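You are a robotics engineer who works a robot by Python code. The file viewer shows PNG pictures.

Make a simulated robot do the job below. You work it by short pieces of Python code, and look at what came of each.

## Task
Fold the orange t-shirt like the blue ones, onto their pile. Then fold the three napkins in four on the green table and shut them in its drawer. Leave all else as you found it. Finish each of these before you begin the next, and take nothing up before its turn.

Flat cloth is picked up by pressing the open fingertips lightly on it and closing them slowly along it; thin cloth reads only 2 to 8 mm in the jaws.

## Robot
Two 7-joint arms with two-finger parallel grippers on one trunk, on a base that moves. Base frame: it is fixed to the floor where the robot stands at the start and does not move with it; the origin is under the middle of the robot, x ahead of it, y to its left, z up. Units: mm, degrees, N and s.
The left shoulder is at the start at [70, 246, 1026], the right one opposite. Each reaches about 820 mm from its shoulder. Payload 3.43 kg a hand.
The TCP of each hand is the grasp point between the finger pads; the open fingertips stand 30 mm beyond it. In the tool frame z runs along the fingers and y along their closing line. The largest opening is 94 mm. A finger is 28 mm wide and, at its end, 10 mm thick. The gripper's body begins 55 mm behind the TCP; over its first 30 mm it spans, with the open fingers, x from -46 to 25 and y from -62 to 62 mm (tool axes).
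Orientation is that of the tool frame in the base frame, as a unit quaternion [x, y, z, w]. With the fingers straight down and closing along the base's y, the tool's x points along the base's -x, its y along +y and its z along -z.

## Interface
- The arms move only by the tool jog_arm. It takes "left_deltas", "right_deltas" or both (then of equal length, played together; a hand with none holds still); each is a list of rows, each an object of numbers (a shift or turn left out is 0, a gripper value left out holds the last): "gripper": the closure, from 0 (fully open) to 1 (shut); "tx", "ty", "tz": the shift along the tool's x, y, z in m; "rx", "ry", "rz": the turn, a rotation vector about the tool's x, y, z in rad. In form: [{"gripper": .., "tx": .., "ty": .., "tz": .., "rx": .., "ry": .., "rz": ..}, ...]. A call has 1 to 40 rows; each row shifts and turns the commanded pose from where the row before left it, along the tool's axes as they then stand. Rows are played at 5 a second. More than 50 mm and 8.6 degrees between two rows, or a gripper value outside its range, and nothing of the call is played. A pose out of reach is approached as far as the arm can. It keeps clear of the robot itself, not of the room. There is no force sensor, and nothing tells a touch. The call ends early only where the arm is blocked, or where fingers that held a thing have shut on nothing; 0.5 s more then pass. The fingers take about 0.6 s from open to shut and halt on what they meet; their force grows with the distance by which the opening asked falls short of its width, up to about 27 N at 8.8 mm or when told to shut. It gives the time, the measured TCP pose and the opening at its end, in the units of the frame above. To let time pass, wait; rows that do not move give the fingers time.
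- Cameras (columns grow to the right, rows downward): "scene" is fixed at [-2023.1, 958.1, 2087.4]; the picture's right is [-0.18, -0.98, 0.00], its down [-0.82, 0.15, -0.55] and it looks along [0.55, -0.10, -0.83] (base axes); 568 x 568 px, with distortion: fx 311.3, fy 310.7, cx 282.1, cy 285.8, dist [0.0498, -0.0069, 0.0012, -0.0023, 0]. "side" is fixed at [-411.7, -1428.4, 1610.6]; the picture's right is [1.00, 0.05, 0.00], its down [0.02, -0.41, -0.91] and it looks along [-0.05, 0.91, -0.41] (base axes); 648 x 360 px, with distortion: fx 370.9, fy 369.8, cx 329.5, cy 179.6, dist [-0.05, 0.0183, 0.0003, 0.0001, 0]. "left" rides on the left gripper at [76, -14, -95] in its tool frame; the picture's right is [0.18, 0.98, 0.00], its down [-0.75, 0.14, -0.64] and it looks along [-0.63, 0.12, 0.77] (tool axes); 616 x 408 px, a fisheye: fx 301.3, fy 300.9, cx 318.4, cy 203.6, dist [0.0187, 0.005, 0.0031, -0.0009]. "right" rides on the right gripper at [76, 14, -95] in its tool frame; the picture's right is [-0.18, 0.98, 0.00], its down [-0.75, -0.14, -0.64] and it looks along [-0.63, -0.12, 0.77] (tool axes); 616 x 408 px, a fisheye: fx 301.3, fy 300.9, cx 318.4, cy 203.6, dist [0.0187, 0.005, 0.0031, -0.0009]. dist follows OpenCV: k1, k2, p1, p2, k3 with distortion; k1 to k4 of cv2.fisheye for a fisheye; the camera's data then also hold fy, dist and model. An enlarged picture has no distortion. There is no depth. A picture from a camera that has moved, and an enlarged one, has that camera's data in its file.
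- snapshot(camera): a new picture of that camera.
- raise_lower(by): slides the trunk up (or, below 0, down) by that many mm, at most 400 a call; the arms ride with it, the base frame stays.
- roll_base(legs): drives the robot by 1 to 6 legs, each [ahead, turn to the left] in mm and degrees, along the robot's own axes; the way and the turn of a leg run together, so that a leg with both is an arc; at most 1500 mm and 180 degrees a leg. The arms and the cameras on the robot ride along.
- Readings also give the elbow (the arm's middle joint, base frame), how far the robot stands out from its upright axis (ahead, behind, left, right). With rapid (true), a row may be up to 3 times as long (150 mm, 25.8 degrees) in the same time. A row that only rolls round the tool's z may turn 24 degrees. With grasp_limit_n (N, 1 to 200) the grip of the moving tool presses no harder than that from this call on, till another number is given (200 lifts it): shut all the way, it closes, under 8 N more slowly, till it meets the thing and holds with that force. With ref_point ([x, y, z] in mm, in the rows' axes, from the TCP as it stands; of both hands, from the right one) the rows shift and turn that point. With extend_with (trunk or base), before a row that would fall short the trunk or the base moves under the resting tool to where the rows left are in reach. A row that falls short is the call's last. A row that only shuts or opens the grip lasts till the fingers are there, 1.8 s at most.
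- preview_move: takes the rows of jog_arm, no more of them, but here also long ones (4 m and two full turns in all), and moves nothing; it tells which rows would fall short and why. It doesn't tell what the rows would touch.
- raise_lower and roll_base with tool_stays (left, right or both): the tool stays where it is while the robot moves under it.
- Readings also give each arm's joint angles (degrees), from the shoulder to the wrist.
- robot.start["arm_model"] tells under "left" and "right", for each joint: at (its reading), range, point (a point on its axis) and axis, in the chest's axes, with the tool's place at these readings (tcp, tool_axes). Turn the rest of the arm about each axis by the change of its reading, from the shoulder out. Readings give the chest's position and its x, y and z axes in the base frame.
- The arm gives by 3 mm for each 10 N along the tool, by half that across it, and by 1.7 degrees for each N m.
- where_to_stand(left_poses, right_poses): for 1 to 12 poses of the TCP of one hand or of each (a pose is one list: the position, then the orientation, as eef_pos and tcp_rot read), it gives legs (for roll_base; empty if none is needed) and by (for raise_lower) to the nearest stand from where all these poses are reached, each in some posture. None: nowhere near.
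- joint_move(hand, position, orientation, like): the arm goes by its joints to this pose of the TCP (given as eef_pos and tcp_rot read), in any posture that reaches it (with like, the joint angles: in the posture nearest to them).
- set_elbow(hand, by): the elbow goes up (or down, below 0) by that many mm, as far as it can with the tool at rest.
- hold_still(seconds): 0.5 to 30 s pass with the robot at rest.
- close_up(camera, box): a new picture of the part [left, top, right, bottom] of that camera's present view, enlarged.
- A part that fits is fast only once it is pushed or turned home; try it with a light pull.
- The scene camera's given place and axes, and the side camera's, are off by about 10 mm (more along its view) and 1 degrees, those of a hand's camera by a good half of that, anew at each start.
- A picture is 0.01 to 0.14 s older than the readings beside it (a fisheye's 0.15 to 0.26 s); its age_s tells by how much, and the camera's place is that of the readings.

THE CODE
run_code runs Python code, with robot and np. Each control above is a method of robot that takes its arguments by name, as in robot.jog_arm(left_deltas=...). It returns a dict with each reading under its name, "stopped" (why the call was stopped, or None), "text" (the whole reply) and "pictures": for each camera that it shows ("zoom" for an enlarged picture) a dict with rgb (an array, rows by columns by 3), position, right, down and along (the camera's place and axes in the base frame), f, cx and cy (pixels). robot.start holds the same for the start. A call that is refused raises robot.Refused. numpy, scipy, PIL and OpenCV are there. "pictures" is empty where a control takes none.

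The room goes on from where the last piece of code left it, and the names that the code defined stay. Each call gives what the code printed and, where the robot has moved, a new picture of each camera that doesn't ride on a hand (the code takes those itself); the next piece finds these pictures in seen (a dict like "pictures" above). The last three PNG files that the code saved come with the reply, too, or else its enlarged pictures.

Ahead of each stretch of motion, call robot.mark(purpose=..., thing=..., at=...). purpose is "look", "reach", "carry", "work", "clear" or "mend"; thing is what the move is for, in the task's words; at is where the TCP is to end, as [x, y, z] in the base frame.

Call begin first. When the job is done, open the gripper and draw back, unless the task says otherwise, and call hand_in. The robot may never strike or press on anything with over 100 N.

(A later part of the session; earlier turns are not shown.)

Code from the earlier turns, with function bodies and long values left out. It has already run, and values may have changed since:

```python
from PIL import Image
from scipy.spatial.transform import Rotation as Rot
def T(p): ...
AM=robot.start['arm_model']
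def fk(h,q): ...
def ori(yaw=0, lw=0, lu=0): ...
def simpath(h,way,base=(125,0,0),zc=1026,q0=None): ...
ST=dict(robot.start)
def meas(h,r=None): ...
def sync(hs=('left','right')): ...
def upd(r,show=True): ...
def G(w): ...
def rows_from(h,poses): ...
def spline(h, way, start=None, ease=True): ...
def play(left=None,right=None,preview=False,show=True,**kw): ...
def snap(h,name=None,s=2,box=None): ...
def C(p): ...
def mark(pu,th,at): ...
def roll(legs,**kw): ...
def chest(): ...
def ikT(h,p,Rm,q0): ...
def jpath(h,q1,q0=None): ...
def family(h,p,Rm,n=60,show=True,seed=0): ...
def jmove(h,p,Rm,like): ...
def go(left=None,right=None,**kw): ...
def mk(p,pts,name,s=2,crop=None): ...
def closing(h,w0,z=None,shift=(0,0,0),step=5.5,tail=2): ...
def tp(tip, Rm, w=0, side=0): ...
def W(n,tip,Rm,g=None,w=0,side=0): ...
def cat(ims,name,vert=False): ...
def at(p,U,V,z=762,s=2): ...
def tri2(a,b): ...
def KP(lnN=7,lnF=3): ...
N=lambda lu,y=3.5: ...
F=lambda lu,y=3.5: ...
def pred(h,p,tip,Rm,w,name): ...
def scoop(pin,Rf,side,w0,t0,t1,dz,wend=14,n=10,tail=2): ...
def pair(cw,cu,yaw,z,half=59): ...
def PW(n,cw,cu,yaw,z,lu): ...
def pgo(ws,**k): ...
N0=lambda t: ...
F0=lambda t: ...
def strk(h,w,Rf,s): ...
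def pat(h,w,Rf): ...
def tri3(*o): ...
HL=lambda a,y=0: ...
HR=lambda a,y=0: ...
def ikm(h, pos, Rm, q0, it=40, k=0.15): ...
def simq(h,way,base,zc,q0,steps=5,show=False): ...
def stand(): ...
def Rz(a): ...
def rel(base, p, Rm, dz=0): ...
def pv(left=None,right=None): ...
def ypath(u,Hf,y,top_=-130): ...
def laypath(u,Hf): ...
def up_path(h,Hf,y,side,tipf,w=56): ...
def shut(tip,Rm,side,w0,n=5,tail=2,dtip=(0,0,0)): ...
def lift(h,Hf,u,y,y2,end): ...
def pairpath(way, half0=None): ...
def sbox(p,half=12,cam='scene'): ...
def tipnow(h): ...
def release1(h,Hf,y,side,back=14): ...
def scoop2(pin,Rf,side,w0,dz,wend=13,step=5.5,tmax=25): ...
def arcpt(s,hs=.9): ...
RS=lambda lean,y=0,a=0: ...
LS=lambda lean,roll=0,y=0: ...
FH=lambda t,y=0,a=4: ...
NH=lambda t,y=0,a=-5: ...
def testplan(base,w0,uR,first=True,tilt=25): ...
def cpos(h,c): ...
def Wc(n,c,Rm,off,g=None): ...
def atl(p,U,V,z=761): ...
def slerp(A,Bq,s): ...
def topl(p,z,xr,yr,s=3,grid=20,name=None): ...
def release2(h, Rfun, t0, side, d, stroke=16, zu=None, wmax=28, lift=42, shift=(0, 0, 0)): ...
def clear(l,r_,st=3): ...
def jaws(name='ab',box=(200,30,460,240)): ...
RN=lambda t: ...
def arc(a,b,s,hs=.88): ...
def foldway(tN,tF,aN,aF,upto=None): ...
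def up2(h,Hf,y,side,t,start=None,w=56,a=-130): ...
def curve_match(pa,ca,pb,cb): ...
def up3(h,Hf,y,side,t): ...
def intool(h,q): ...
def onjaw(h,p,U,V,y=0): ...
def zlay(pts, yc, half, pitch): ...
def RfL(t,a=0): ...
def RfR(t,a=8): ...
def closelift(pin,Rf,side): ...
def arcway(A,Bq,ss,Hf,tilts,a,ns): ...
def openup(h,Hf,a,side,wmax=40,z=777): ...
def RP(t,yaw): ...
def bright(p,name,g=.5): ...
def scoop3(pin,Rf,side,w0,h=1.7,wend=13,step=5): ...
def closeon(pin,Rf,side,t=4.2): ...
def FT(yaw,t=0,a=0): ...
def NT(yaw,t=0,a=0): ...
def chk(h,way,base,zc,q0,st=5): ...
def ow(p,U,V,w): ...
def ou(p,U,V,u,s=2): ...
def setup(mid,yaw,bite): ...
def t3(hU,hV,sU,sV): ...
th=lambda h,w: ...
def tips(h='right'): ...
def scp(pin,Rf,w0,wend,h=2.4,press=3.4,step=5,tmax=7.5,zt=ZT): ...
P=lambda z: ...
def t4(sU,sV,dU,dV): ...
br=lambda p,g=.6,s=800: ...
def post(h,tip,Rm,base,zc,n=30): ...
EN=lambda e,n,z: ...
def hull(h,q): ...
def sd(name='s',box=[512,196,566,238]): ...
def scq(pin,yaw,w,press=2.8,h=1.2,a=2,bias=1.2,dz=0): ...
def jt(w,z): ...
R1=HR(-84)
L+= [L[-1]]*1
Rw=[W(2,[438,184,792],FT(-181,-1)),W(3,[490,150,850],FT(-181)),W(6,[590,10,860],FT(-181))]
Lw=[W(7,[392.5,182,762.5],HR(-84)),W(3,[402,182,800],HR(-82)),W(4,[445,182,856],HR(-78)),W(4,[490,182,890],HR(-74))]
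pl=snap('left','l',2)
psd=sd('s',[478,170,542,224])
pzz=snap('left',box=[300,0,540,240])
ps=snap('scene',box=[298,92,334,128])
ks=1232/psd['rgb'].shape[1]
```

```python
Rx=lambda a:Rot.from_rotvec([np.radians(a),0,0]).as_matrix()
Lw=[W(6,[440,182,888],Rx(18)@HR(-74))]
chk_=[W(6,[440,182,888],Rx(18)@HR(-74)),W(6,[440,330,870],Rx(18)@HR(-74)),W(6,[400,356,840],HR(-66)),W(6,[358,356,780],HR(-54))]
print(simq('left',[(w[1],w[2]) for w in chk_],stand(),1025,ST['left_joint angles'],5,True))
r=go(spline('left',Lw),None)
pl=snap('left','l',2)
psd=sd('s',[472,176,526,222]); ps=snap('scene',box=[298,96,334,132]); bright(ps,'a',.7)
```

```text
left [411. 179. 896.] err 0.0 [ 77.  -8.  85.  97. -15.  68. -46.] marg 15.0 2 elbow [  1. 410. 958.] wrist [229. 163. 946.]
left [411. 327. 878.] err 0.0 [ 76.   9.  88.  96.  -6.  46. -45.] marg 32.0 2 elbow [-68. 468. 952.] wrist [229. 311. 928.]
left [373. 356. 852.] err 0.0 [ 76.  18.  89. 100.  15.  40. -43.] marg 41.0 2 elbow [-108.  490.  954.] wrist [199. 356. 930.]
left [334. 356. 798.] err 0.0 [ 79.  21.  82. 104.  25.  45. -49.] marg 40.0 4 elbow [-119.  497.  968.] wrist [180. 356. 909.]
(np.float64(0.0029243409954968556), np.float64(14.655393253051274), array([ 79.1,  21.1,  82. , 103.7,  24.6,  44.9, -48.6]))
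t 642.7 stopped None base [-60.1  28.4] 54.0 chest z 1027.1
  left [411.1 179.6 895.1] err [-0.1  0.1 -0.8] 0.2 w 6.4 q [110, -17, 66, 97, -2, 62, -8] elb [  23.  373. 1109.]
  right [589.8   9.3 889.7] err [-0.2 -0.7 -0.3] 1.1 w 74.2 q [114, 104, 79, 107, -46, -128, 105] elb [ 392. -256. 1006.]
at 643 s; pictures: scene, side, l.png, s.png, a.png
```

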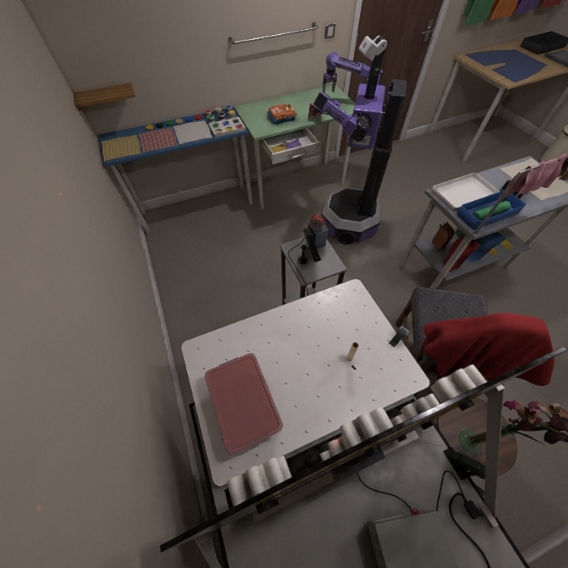

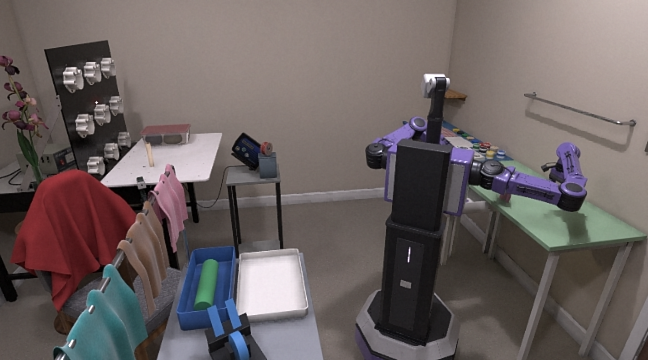

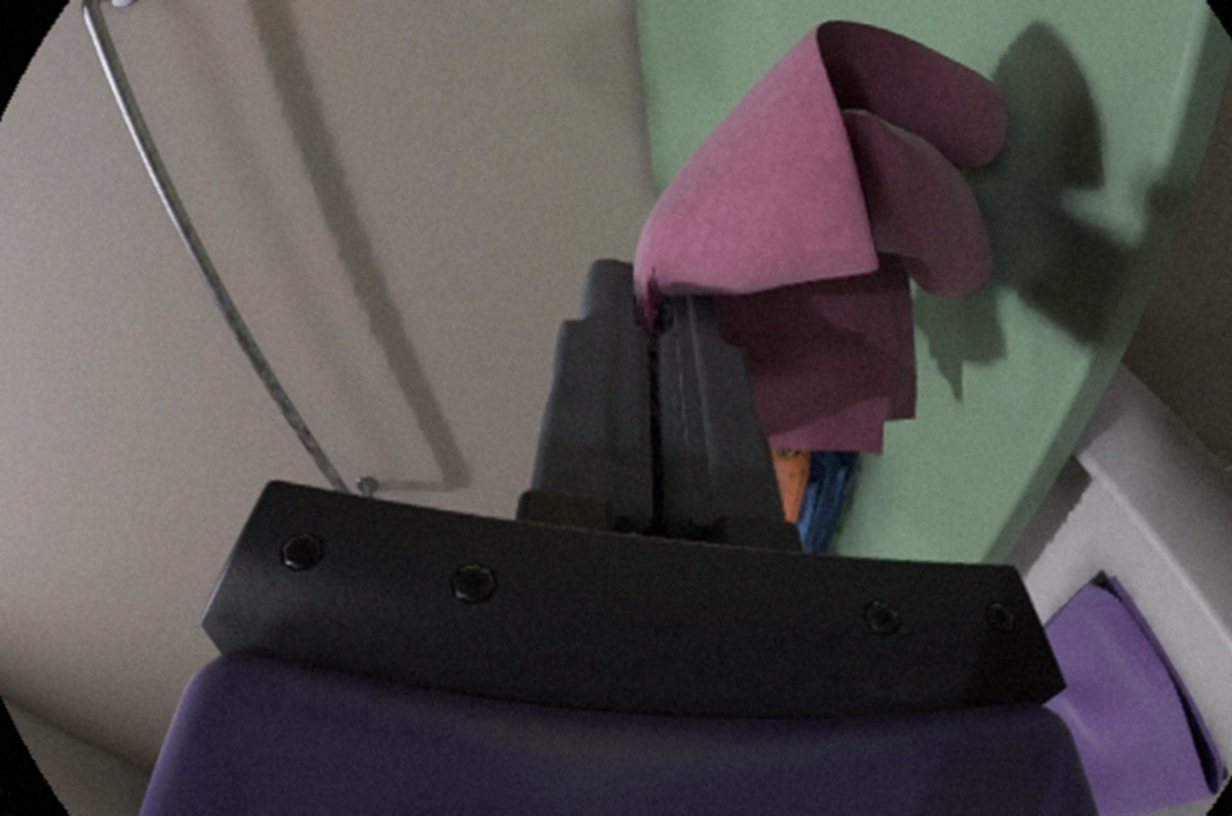

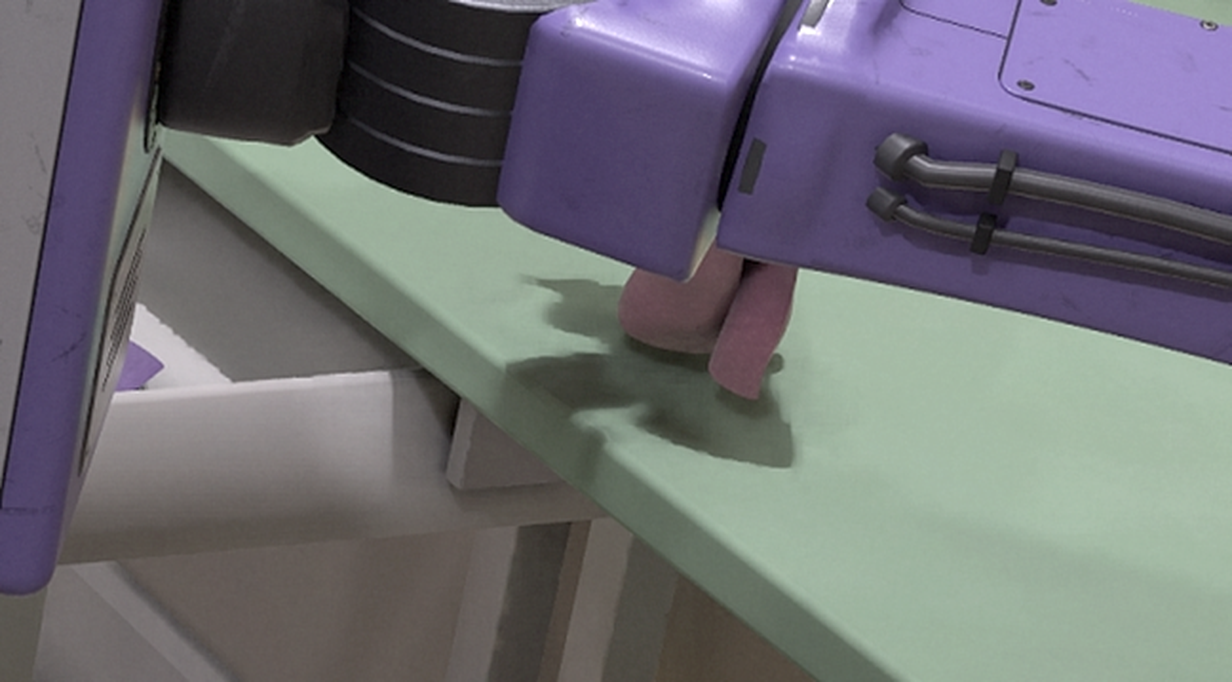

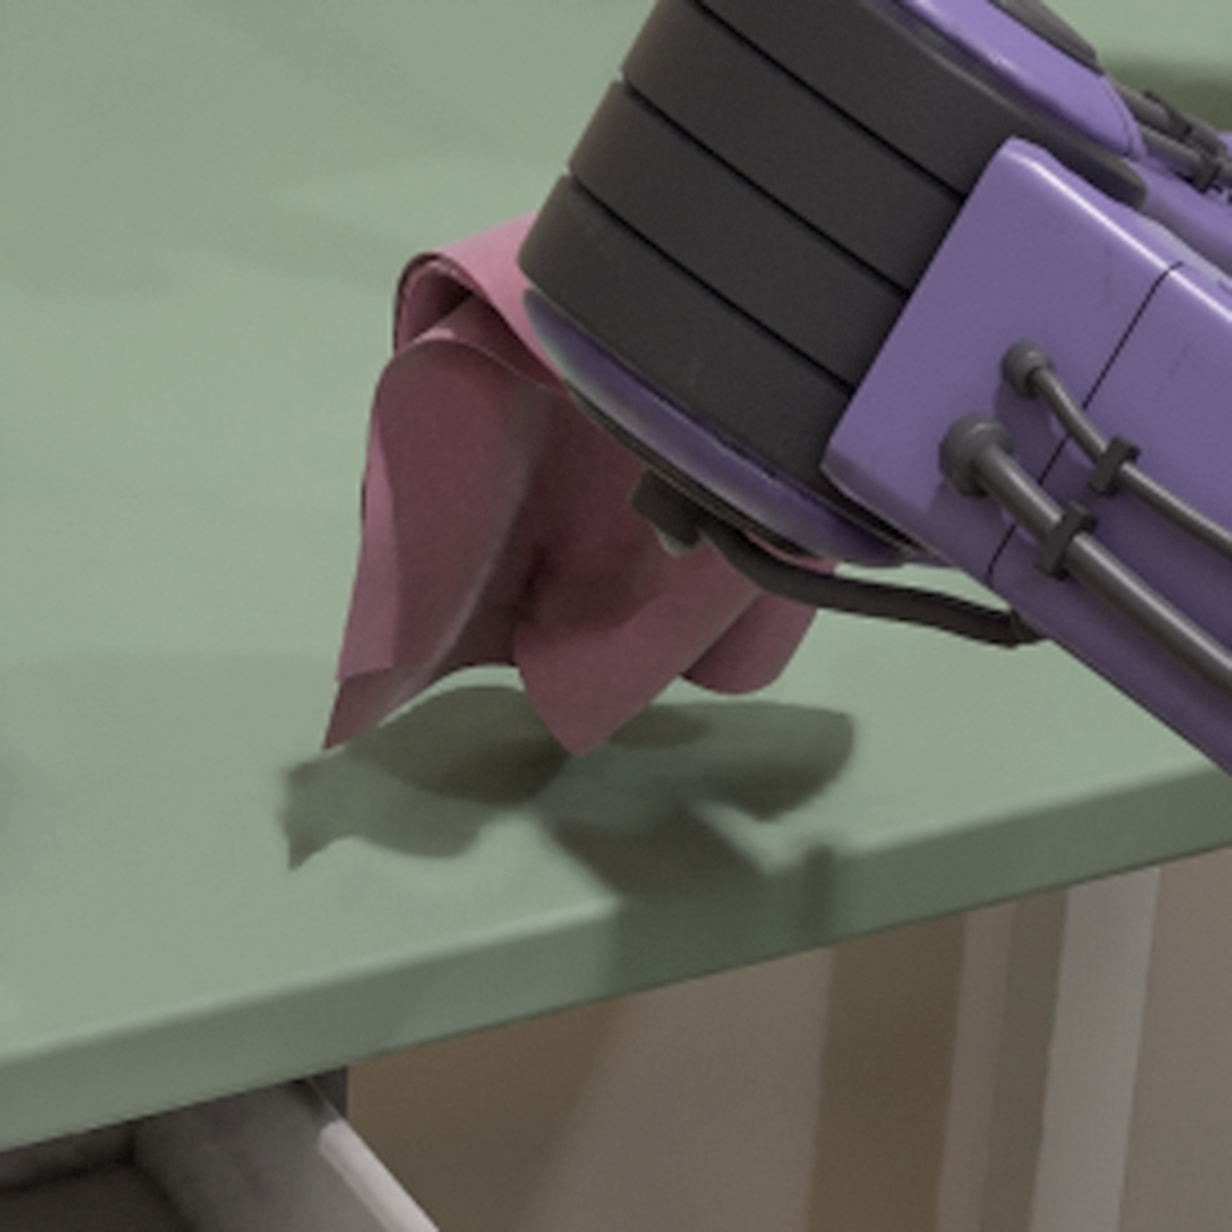

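```python
kb=1232/ps['rgb'].shape[1]; ks=1232/psd['rgb'].shape[1]
print('C3',tri2((pl,915,418,2),(ps,325,748,kb)),'C4',tri2((pl,882,452,2),(ps,336,680,kb)))
for q in [(990,265),(975,288),(945,295),(917,280)]:
    print(q,tri2((pl,*q,2),(ps,580,755,kb)),tri2((pl,*q,2),(ps,520,640,kb)))
for q in [(620,310),(640,340),(700,352)]:
    print(q,tri2((psd,*q,ks),(ps,580,755,kb)))
print('F1',tri2((psd,755,398,ks),(pl,1003,98,2)),tri2((psd,710,365,ks),(pl,990,160,2)),tri2((psd,712,372,ks),(ps,740,692,kb)))
pz4=snap('scene',box=[306,106,324,122]); bright(pz4,'z',.55)
pz5=snap('left',box=[400,30,530,170]); bright(pz5,'z2',.55)
```

```text
C3 (array([442.6, 258.1, 786.6]), [0.7, 0.7]) C4 (array([434.5, 260.3, 806.4]), [0.7, 0.7])
(990, 265) (array([441.2, 193.1, 771.6]), [0.9, 0.9]) (array([449.4, 197.5, 781.9]), [12.9, 12.9])
(975, 288) (array([436.4, 197.4, 777.6]), [3.7, 3.7]) (array([445.1, 201.9, 787.4]), [10.1, 10.1])
(945, 295) (array([437.2, 199.5, 782.8]), [8.6, 8.6]) (array([446.9, 204.2, 791.6]), [5.1, 5.1])
(917, 280) (array([443.5, 197.8, 784.1]), [13.1, 13.1]) (array([454.4, 202.9, 792.3]), [0.6, 0.6])
(620, 310) (array([435.7, 196.3, 776.4]), [2.2, 2.2])
(640, 340) (array([443.3, 191.3, 769. ]), [0.3, 0.3])
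(700, 352) (array([459.9, 183.7, 763.4]), [3.4, 3.4])
F1 (array([452.5, 141.5, 770.7]), [0.5, 0.5]) (array([448.4, 160.1, 774.6]), [0.6, 0.6]) (array([442.2, 151.6, 776.2]), [0.4, 0.4])
at 643 s; pictures: z.png, z2.png
```

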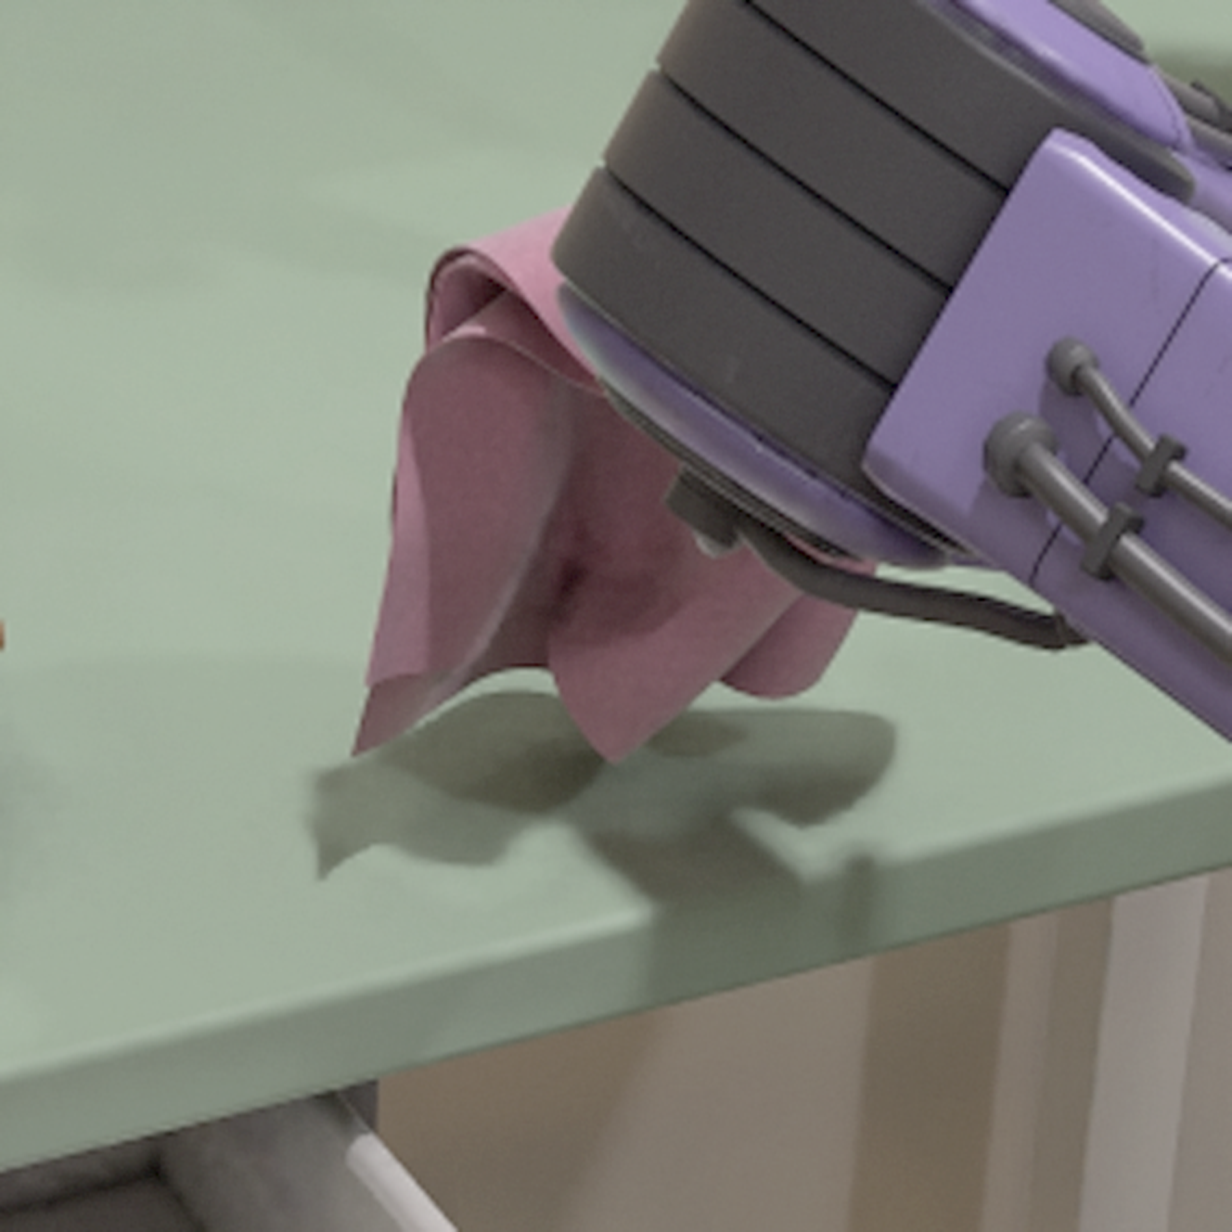

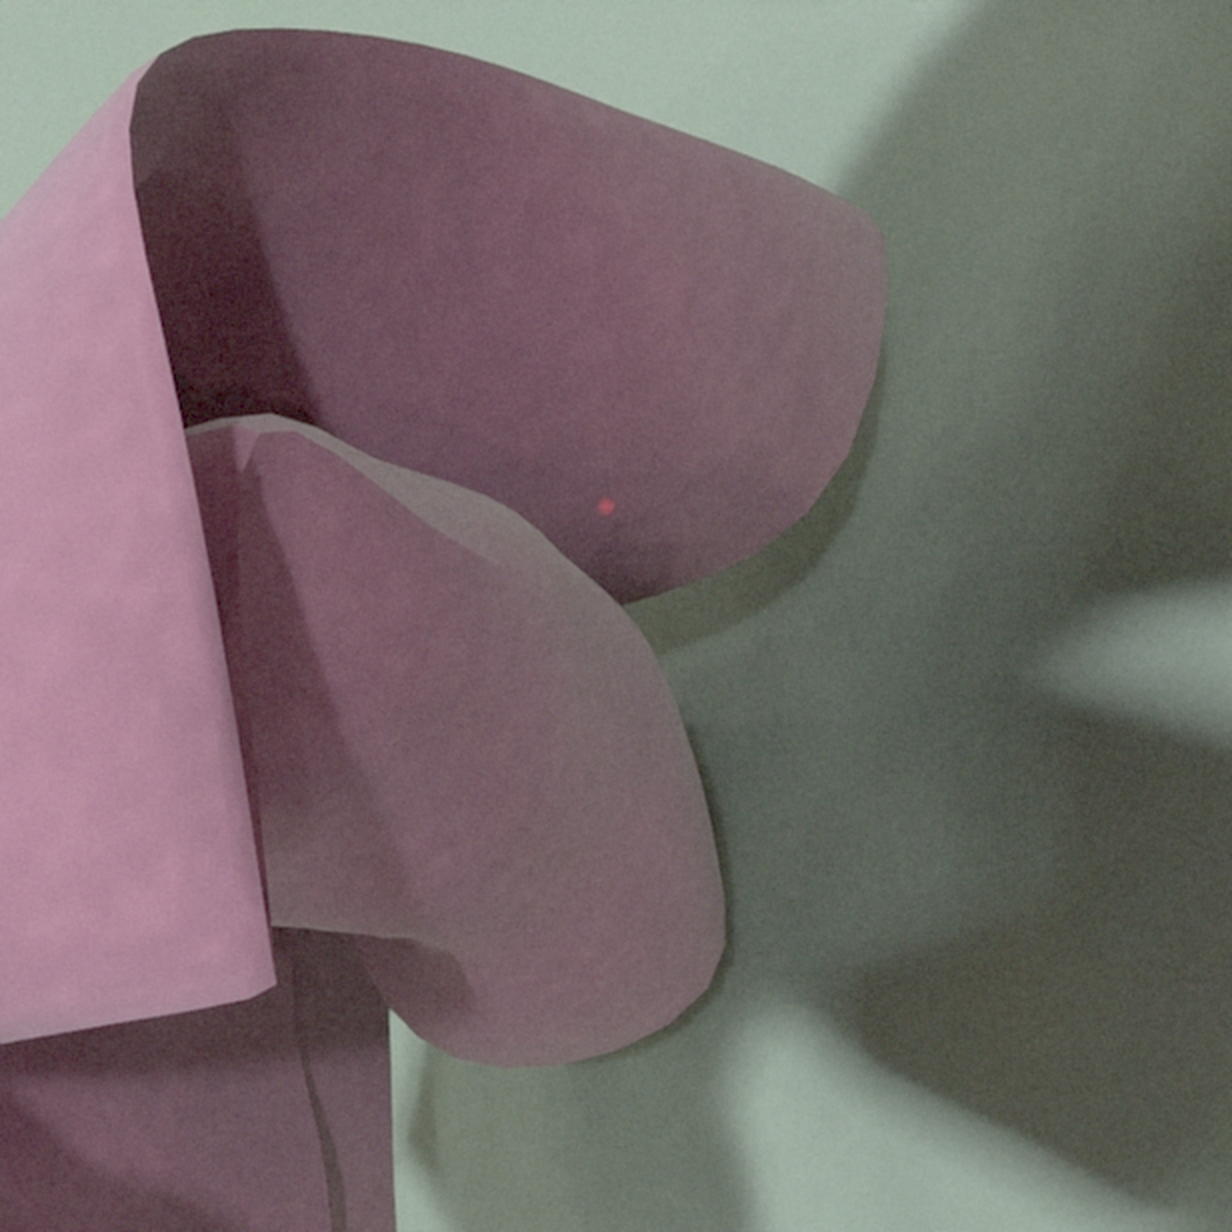

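```python
Lw=[W(3,[440,205,876],Rx(18)@HR(-74)),W(9,[436,315,866],Rx(18)@HR(-74))]
mark('mend','pink napkin',Lw[-1][1])
r=go(spline('left',Lw),None)
pl=snap('left','l',2)
psd=sd('s',[462,172,516,218]); ps=snap('scene',box=[286,98,322,134]); bright(ps,'a',.7)
```

```text
t 645.8 stopped None base [-60.1  28.4] 54.0 chest z 1027.1
  left [407.  312.  872.9] err [-0.2 -0.4 -1. ] 0.1 w 6.4 q [106, -1, 60, 97, -12, 47, 0] elb [ -27.  443. 1091.]
  right [589.7   9.4 889.9] err [-0.3 -0.6 -0.1] 1.1 w 74.2 q [114, 104, 79, 107, -46, -128, 105] elb [ 392. -256. 1006.]
at 646 s; pictures: scene, side, l.png, s.png, a.png
```

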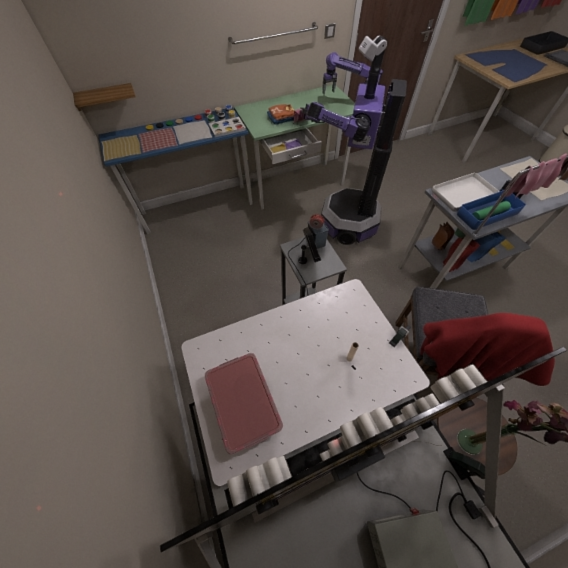

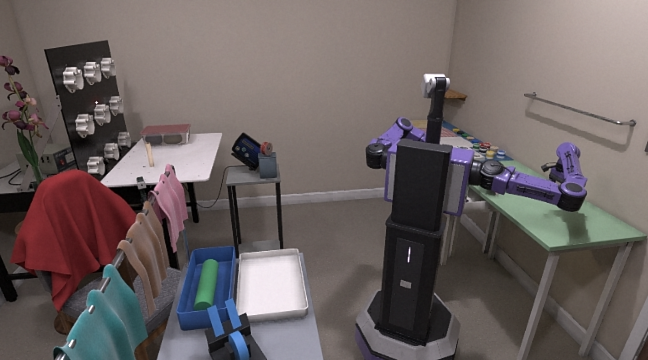

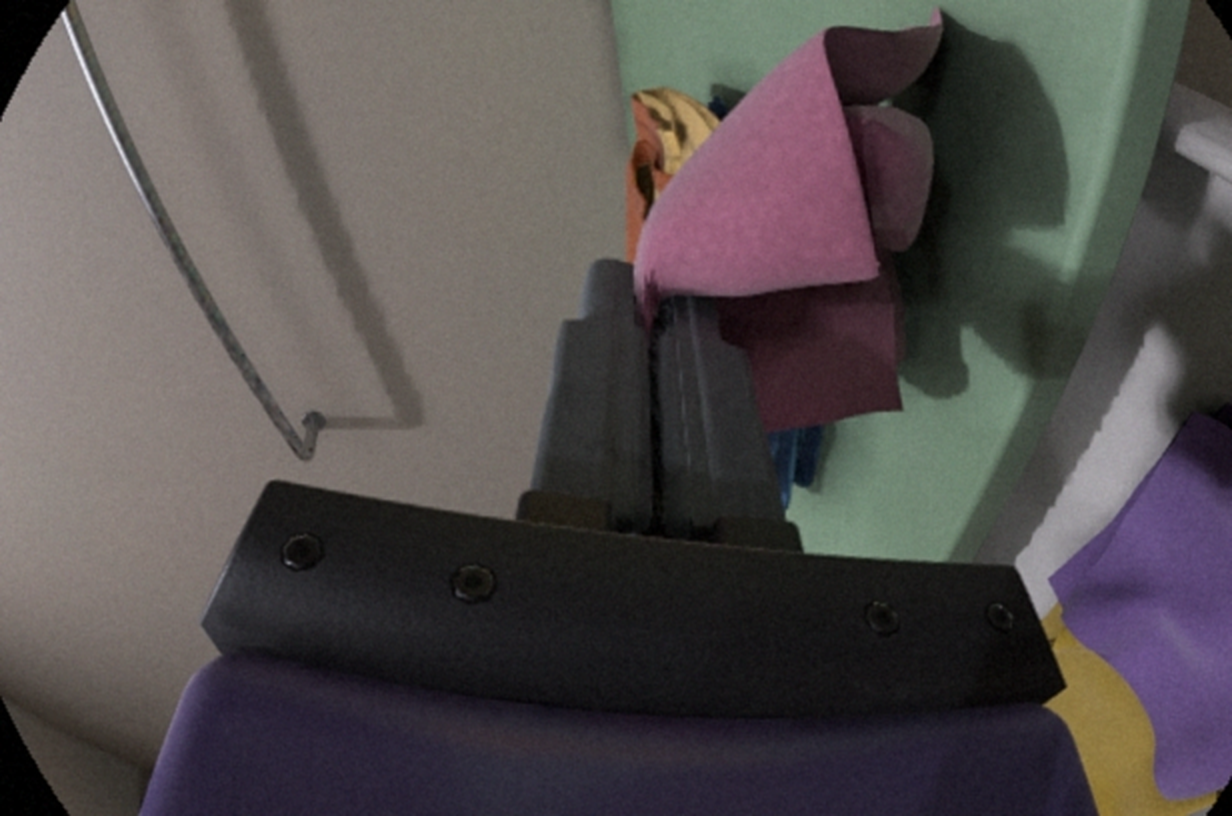

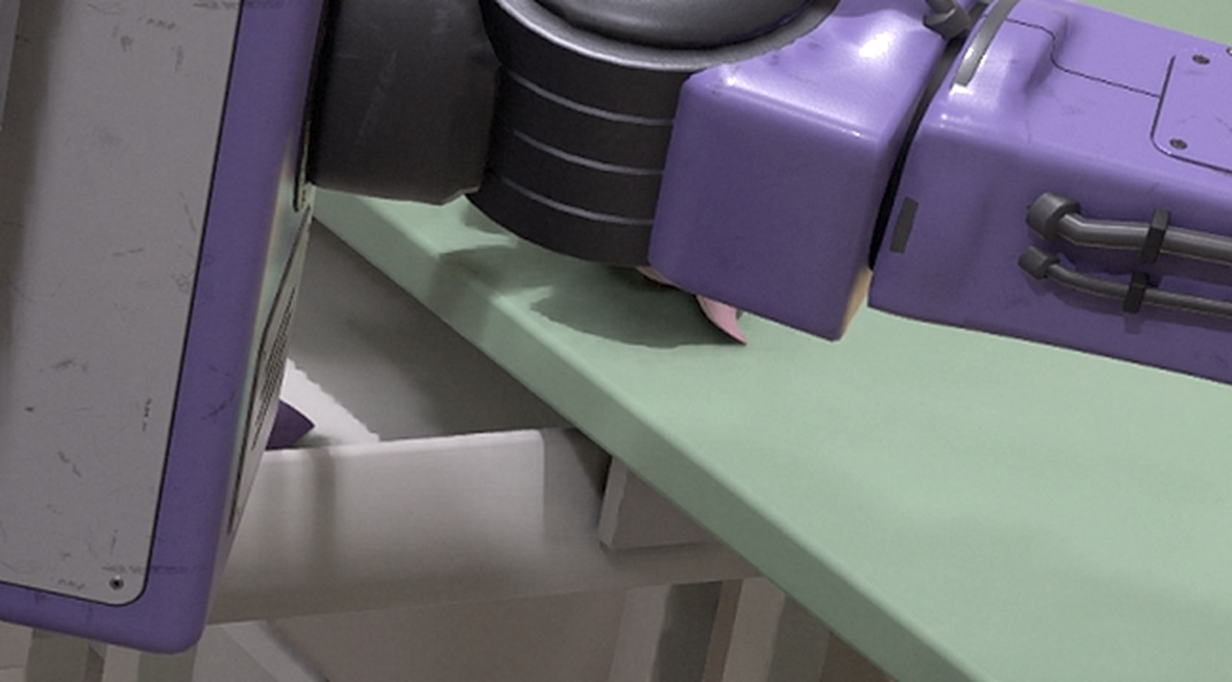

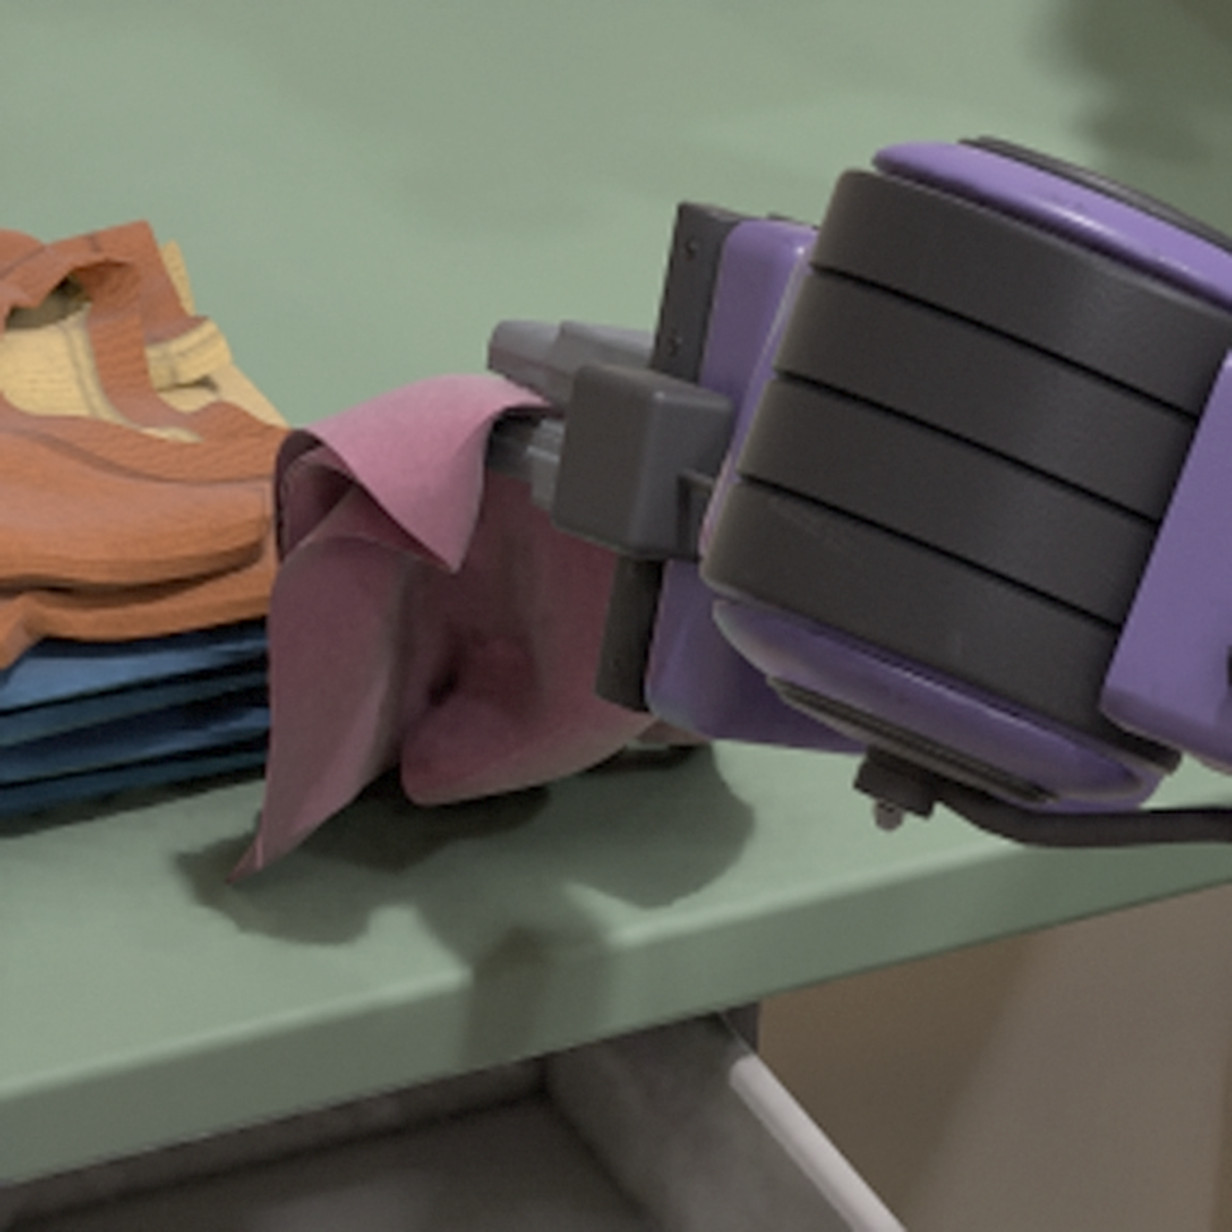

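```python
ims=[snap('scene',box=[293,113,307,127])['rgb'].astype(float) for _ in range(6)]
a=np.mean(ims,0); g=a[...,0]; g=(g-np.percentile(g,1))/(np.percentile(g,85)-np.percentile(g,1))
Image.fromarray((255*np.clip(g,0,1)**.9).astype(np.uint8)).resize((1136,1136),Image.LANCZOS).save('z.png')
pz5=snap('left',box=[390,0,520,160]); bright(pz5,'z2',.5)
```

```text
at 646 s; pictures: z.png, z2.png
```

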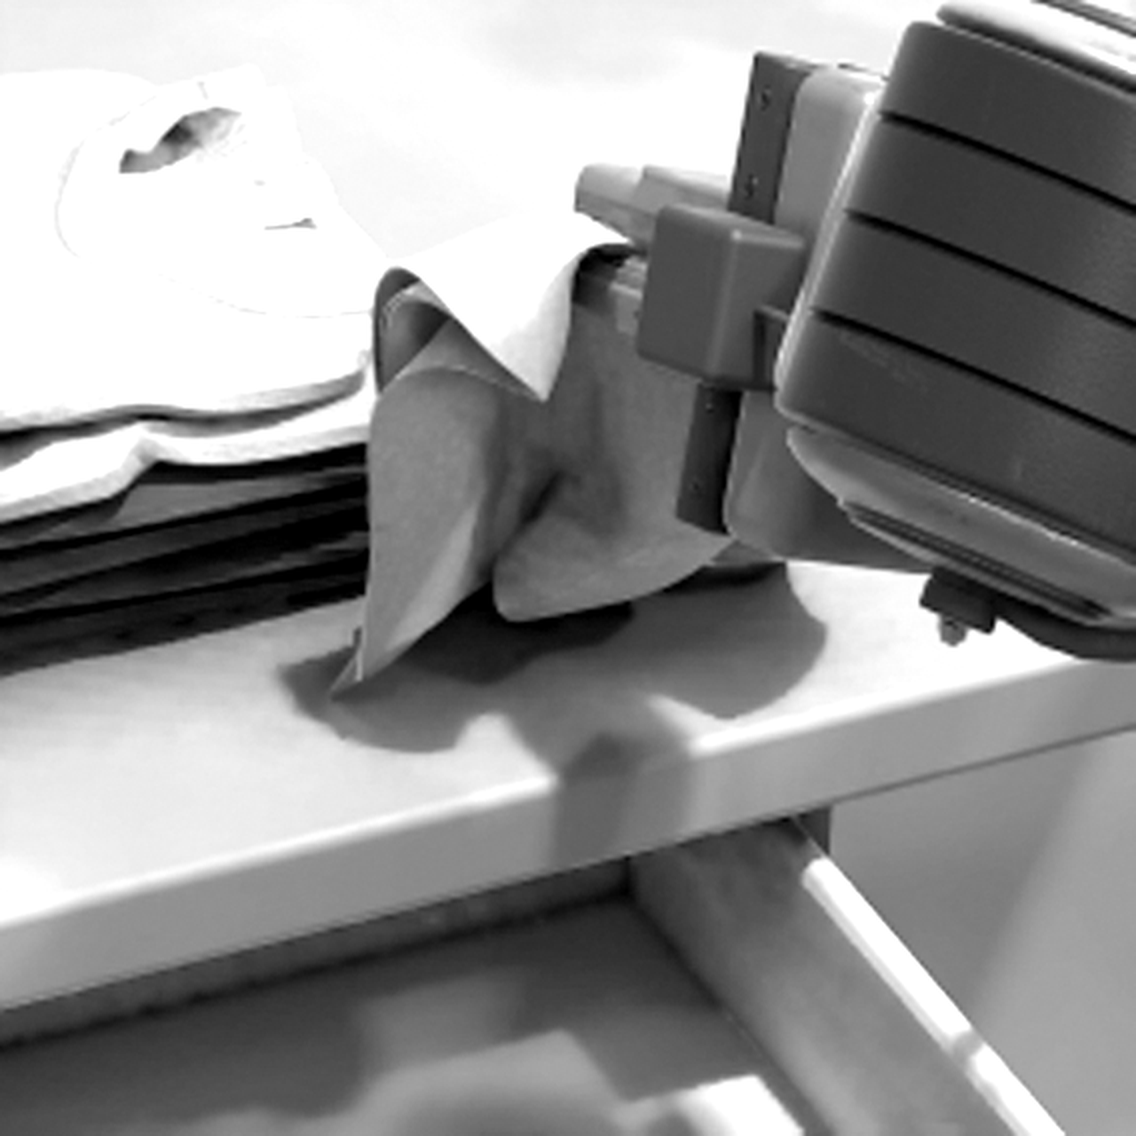

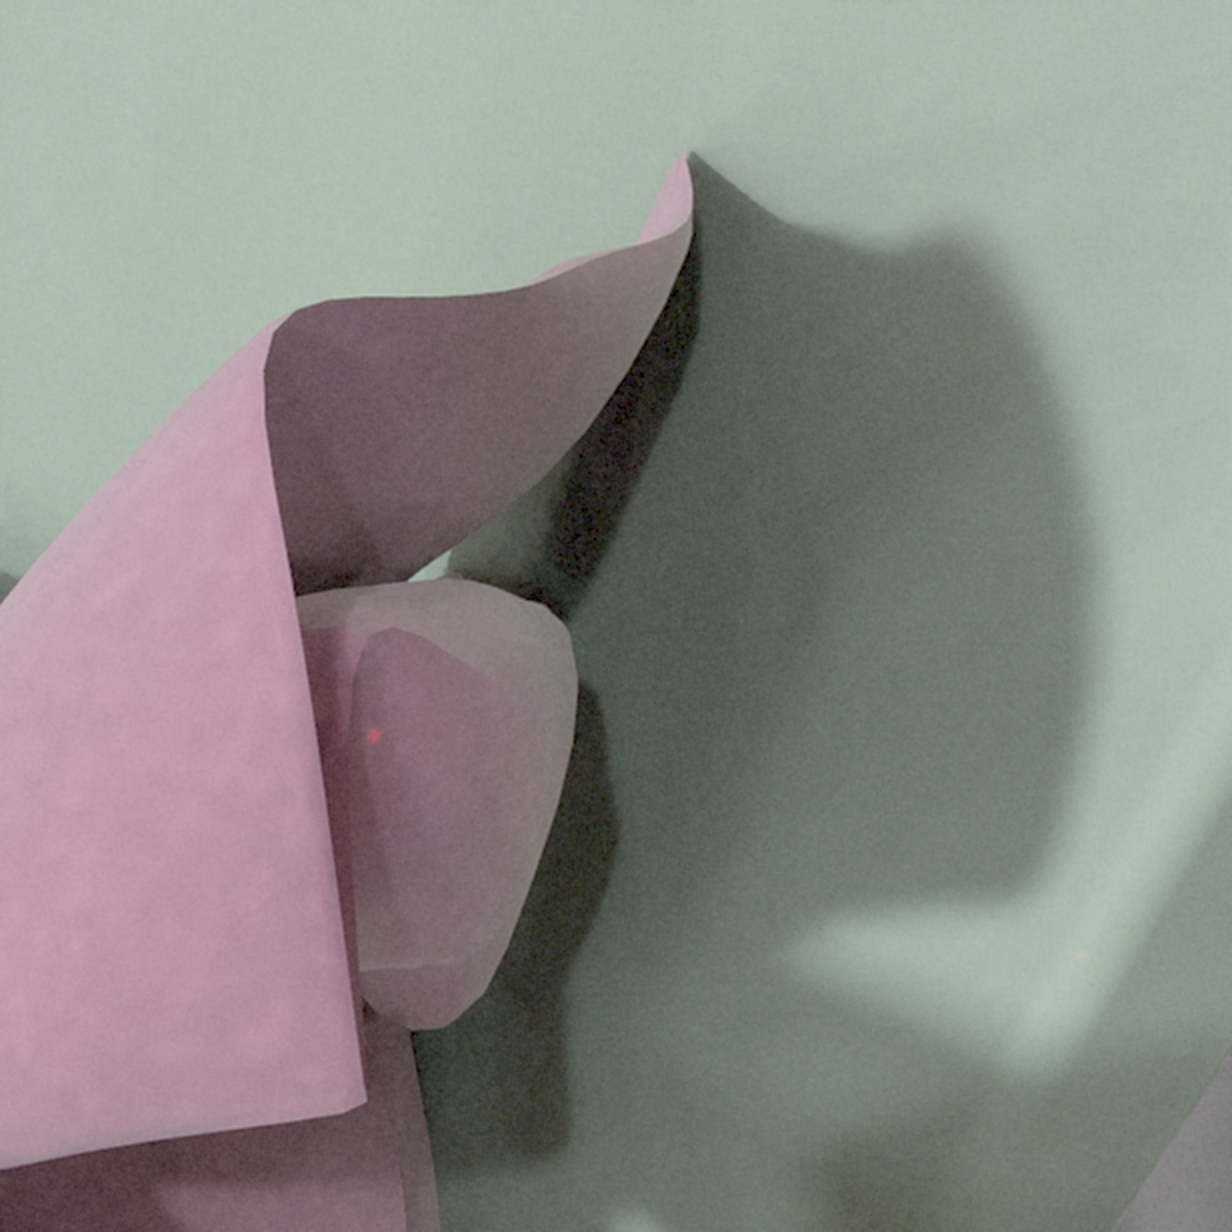

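```python
print(AM['left']['range'])
st=stand()
for nm,tip,Rm in [('turn',[340,270,905],HL(-10)),('hang',[480,190,885],HL(-60)),('hang2',[470,200,885],HL(-50)),('stage',[392,190,764],HL(-70)),('stage2',[392,200,766],HL(-62)),('edge',[358,356,780],HL(-52)),('in',[274,356,671],HL(-8)),('push',[380,455,690],HL(-42))]:
    print(nm)
    for x in post('left',tip,Rm,st,1027,40)[:4]: print('  ',x)
```

```text
[[-66.0, 170.0], [-23.0, 147.0], [-147.0, 147.0], [2.0, 144.0], [-164.0, 164.0], [-164.0, 164.0], [-172.0, 172.0]]
turn
   (14, array([118.,  -9.,  78.,  76.,  91.,  87.,  91.]), array([ -10.,  390., 1153.]))
   (4, array([140., -19.,  55.,  76.,  -8., -69., -61.]), array([ -16.,  311., 1220.]))
hang
   (9, array([  87.,  -14.,   87.,   82., -128.,  -56.,  -11.]), array([  23.,  393., 1013.]))
   (9, array([ 82., -14.,  91.,  82.,  18.,  60., 133.]), array([ 21., 391., 988.]))
hang2
   (8, array([ 88., -15.,  92.,  79.,  33.,  65., 123.]), array([  25.,  390., 1017.]))
   (8, array([  91.,  -15.,   89.,   79., -109.,  -62.,  -20.]), array([  25.,  390., 1033.]))
stage
   (22, array([ 22.,  -1., 109., 100., -23.,  51., 109.]), array([-121.,  306.,  764.]))
stage2
   (24, array([ 42.,   1.,  99., 101., -14.,  63., 118.]), array([-83., 375., 814.]))
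   (9, array([  78.,   -1.,   73.,  101., -155.,  -58.,   10.]), array([-25., 436., 956.]))
   (5, array([ 110.,  -18.,   52.,  101.,   -2.,   51., -157.]), array([  25.,  373., 1100.]))
edge
   (41, array([ 62.,  20., 100., 103.,  22.,  57., 109.]), array([-129.,  475.,  898.]))
   (7, array([ 131.,  -16.,   32.,  103.,  -26.,   24., -102.]), array([ -11.,  356., 1188.]))
in
   (32, array([66.,  9., 94., 86., 34., 97., 83.]), array([-77., 456., 910.]))
   (31, array([ 80.,   8.,  78.,  86., -79., -82., -40.]), array([-61., 469., 973.]))
   (21, array([103.,  -2.,  53.,  86.,  90.,  55., 101.]), array([ -24.,  441., 1074.]))
   (11, array([113., -12.,  40.,  86., -43., -42., -61.]), array([   1.,  399., 1117.]))
push
   (37, array([64., 14., 96., 75., 47., 48., 87.]), array([-99., 466., 906.]))
   (35, array([ 84.,  12.,  69.,  75., -98., -30., -61.]), array([-76., 480., 984.]))
   (34, array([ 85.,  11.,  67.,  75.,  69.,  29., 105.]), array([-72., 479., 992.]))
   (18, array([105.,  -5.,  35.,  75., -49.,  -3., -88.]), array([ -16.,  433., 1078.]))
at 646 s; pictures: none, as the robot has not moved
```

```python
Lw=[W(4,[420,305,896],Rx(10)@HR(-60)),W(7,[335,285,905],HR(-12))]
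roll_=[(1,tp([335,285,905],HR(-12)),HR(-12)@Rz(18*i),None) for i in range(1,11)]
Lw2=[W(5,[410,225,900],HL(-38)),W(5,[480,200,890],HL(-58))]
print(np.abs(roll_[-1][2]-HL(-12)).max())
print(simq('left',[(w[1],w[2]) for w in Lw+roll_[1::2]+Lw2],stand(),1027,ST['left_joint angles'],5,True))
mark('mend','pink napkin',Lw[-1][1])
r=go(spline('left',Lw),None)
pl=snap('left','l',2)
ps=snap('scene',box=[290,100,330,140]); bright(ps,'a',.7)
psd=sd('s',[452,166,516,218])
```

```text
3.2162452993532727e-16
left [394. 302. 911.] err 0.0 [104.   5.  75.  99.  26.  48. -34.] marg 28.0 2 elbow [ -47.  456. 1090.] wrist [ 230.  286. 1004.]
left [329. 285. 934.] err 0.2 [112.  -4.  83.  79.  81.  90. -88.] marg 19.0 2 elbow [ -20.  415. 1133.] wrist [ 289.  285. 1120.]
left [329. 285. 934.] err 0.0 [ 113.   -4.   82.   79.   83.   89. -124.] marg 19.0 2 elbow [ -21.  414. 1136.] wrist [ 289.  285. 1120.]
left [329. 285. 934.] err 0.0 [ 114.   -5.   81.   79.   84.   88. -160.] marg 12.0 7 elbow [ -21.  412. 1139.] wrist [ 289.  285. 1120.]
left [329. 285. 934.] err 60.2 [ 120.    0.   75.   94.   88.   66. -167.] marg 5.0 7 elbow [ -47.  419. 1166.] wrist [ 245.  271. 1092.]
left [329. 285. 934.] err 140.4 [ 119.    2.   70.  102.   80.   46. -167.] marg 5.0 7 elbow [ -50.  428. 1158.] wrist [ 220.  264. 1045.]
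left [329. 285. 934.] err 243.2 [ 119.    2.   71.  106.   80.   46. -167.] marg 5.0 7 elbow [ -50.  428. 1158.] wrist [ 205.  247. 1036.]
left [392. 225. 924.] err 238.6 [ 119.    2.   77.  104.   80.   46. -167.] marg 5.0 7 elbow [ -50.  426. 1160.] wrist [ 212.  235. 1074.]
left [455. 200. 906.] err 241.9 [ 120.   -4.   60.   95.   -5.   11. -129.] marg 19.0 2 elbow [ -30.  410. 1157.] wrist [ 244.  295. 1001.]
(np.float64(243.17355105579023), np.float64(5.141201015961741), array([ 119.9,   -4.1,   59.7,   94.6,   -5. ,   11. , -128.9]))
t 648.7 stopped None base [-60.1  28.4] 54.0 chest z 1026.6
  left [328.7 285.1 934.2] err [-0.1  0.1 -0.1] 0.1 w 6.4 q [129, -9, 66, 80, 112, 73, -90] elb [ -27.  372. 1196.]
  right [589.8   9.1 889.7] err [-0.2 -0.9 -0.3] 1.1 w 74.2 q [114, 104, 79, 107, -45, -128, 105] elb [ 392. -256. 1006.]
at 650 s; pictures: scene, side, l.png, a.png, s.png
```

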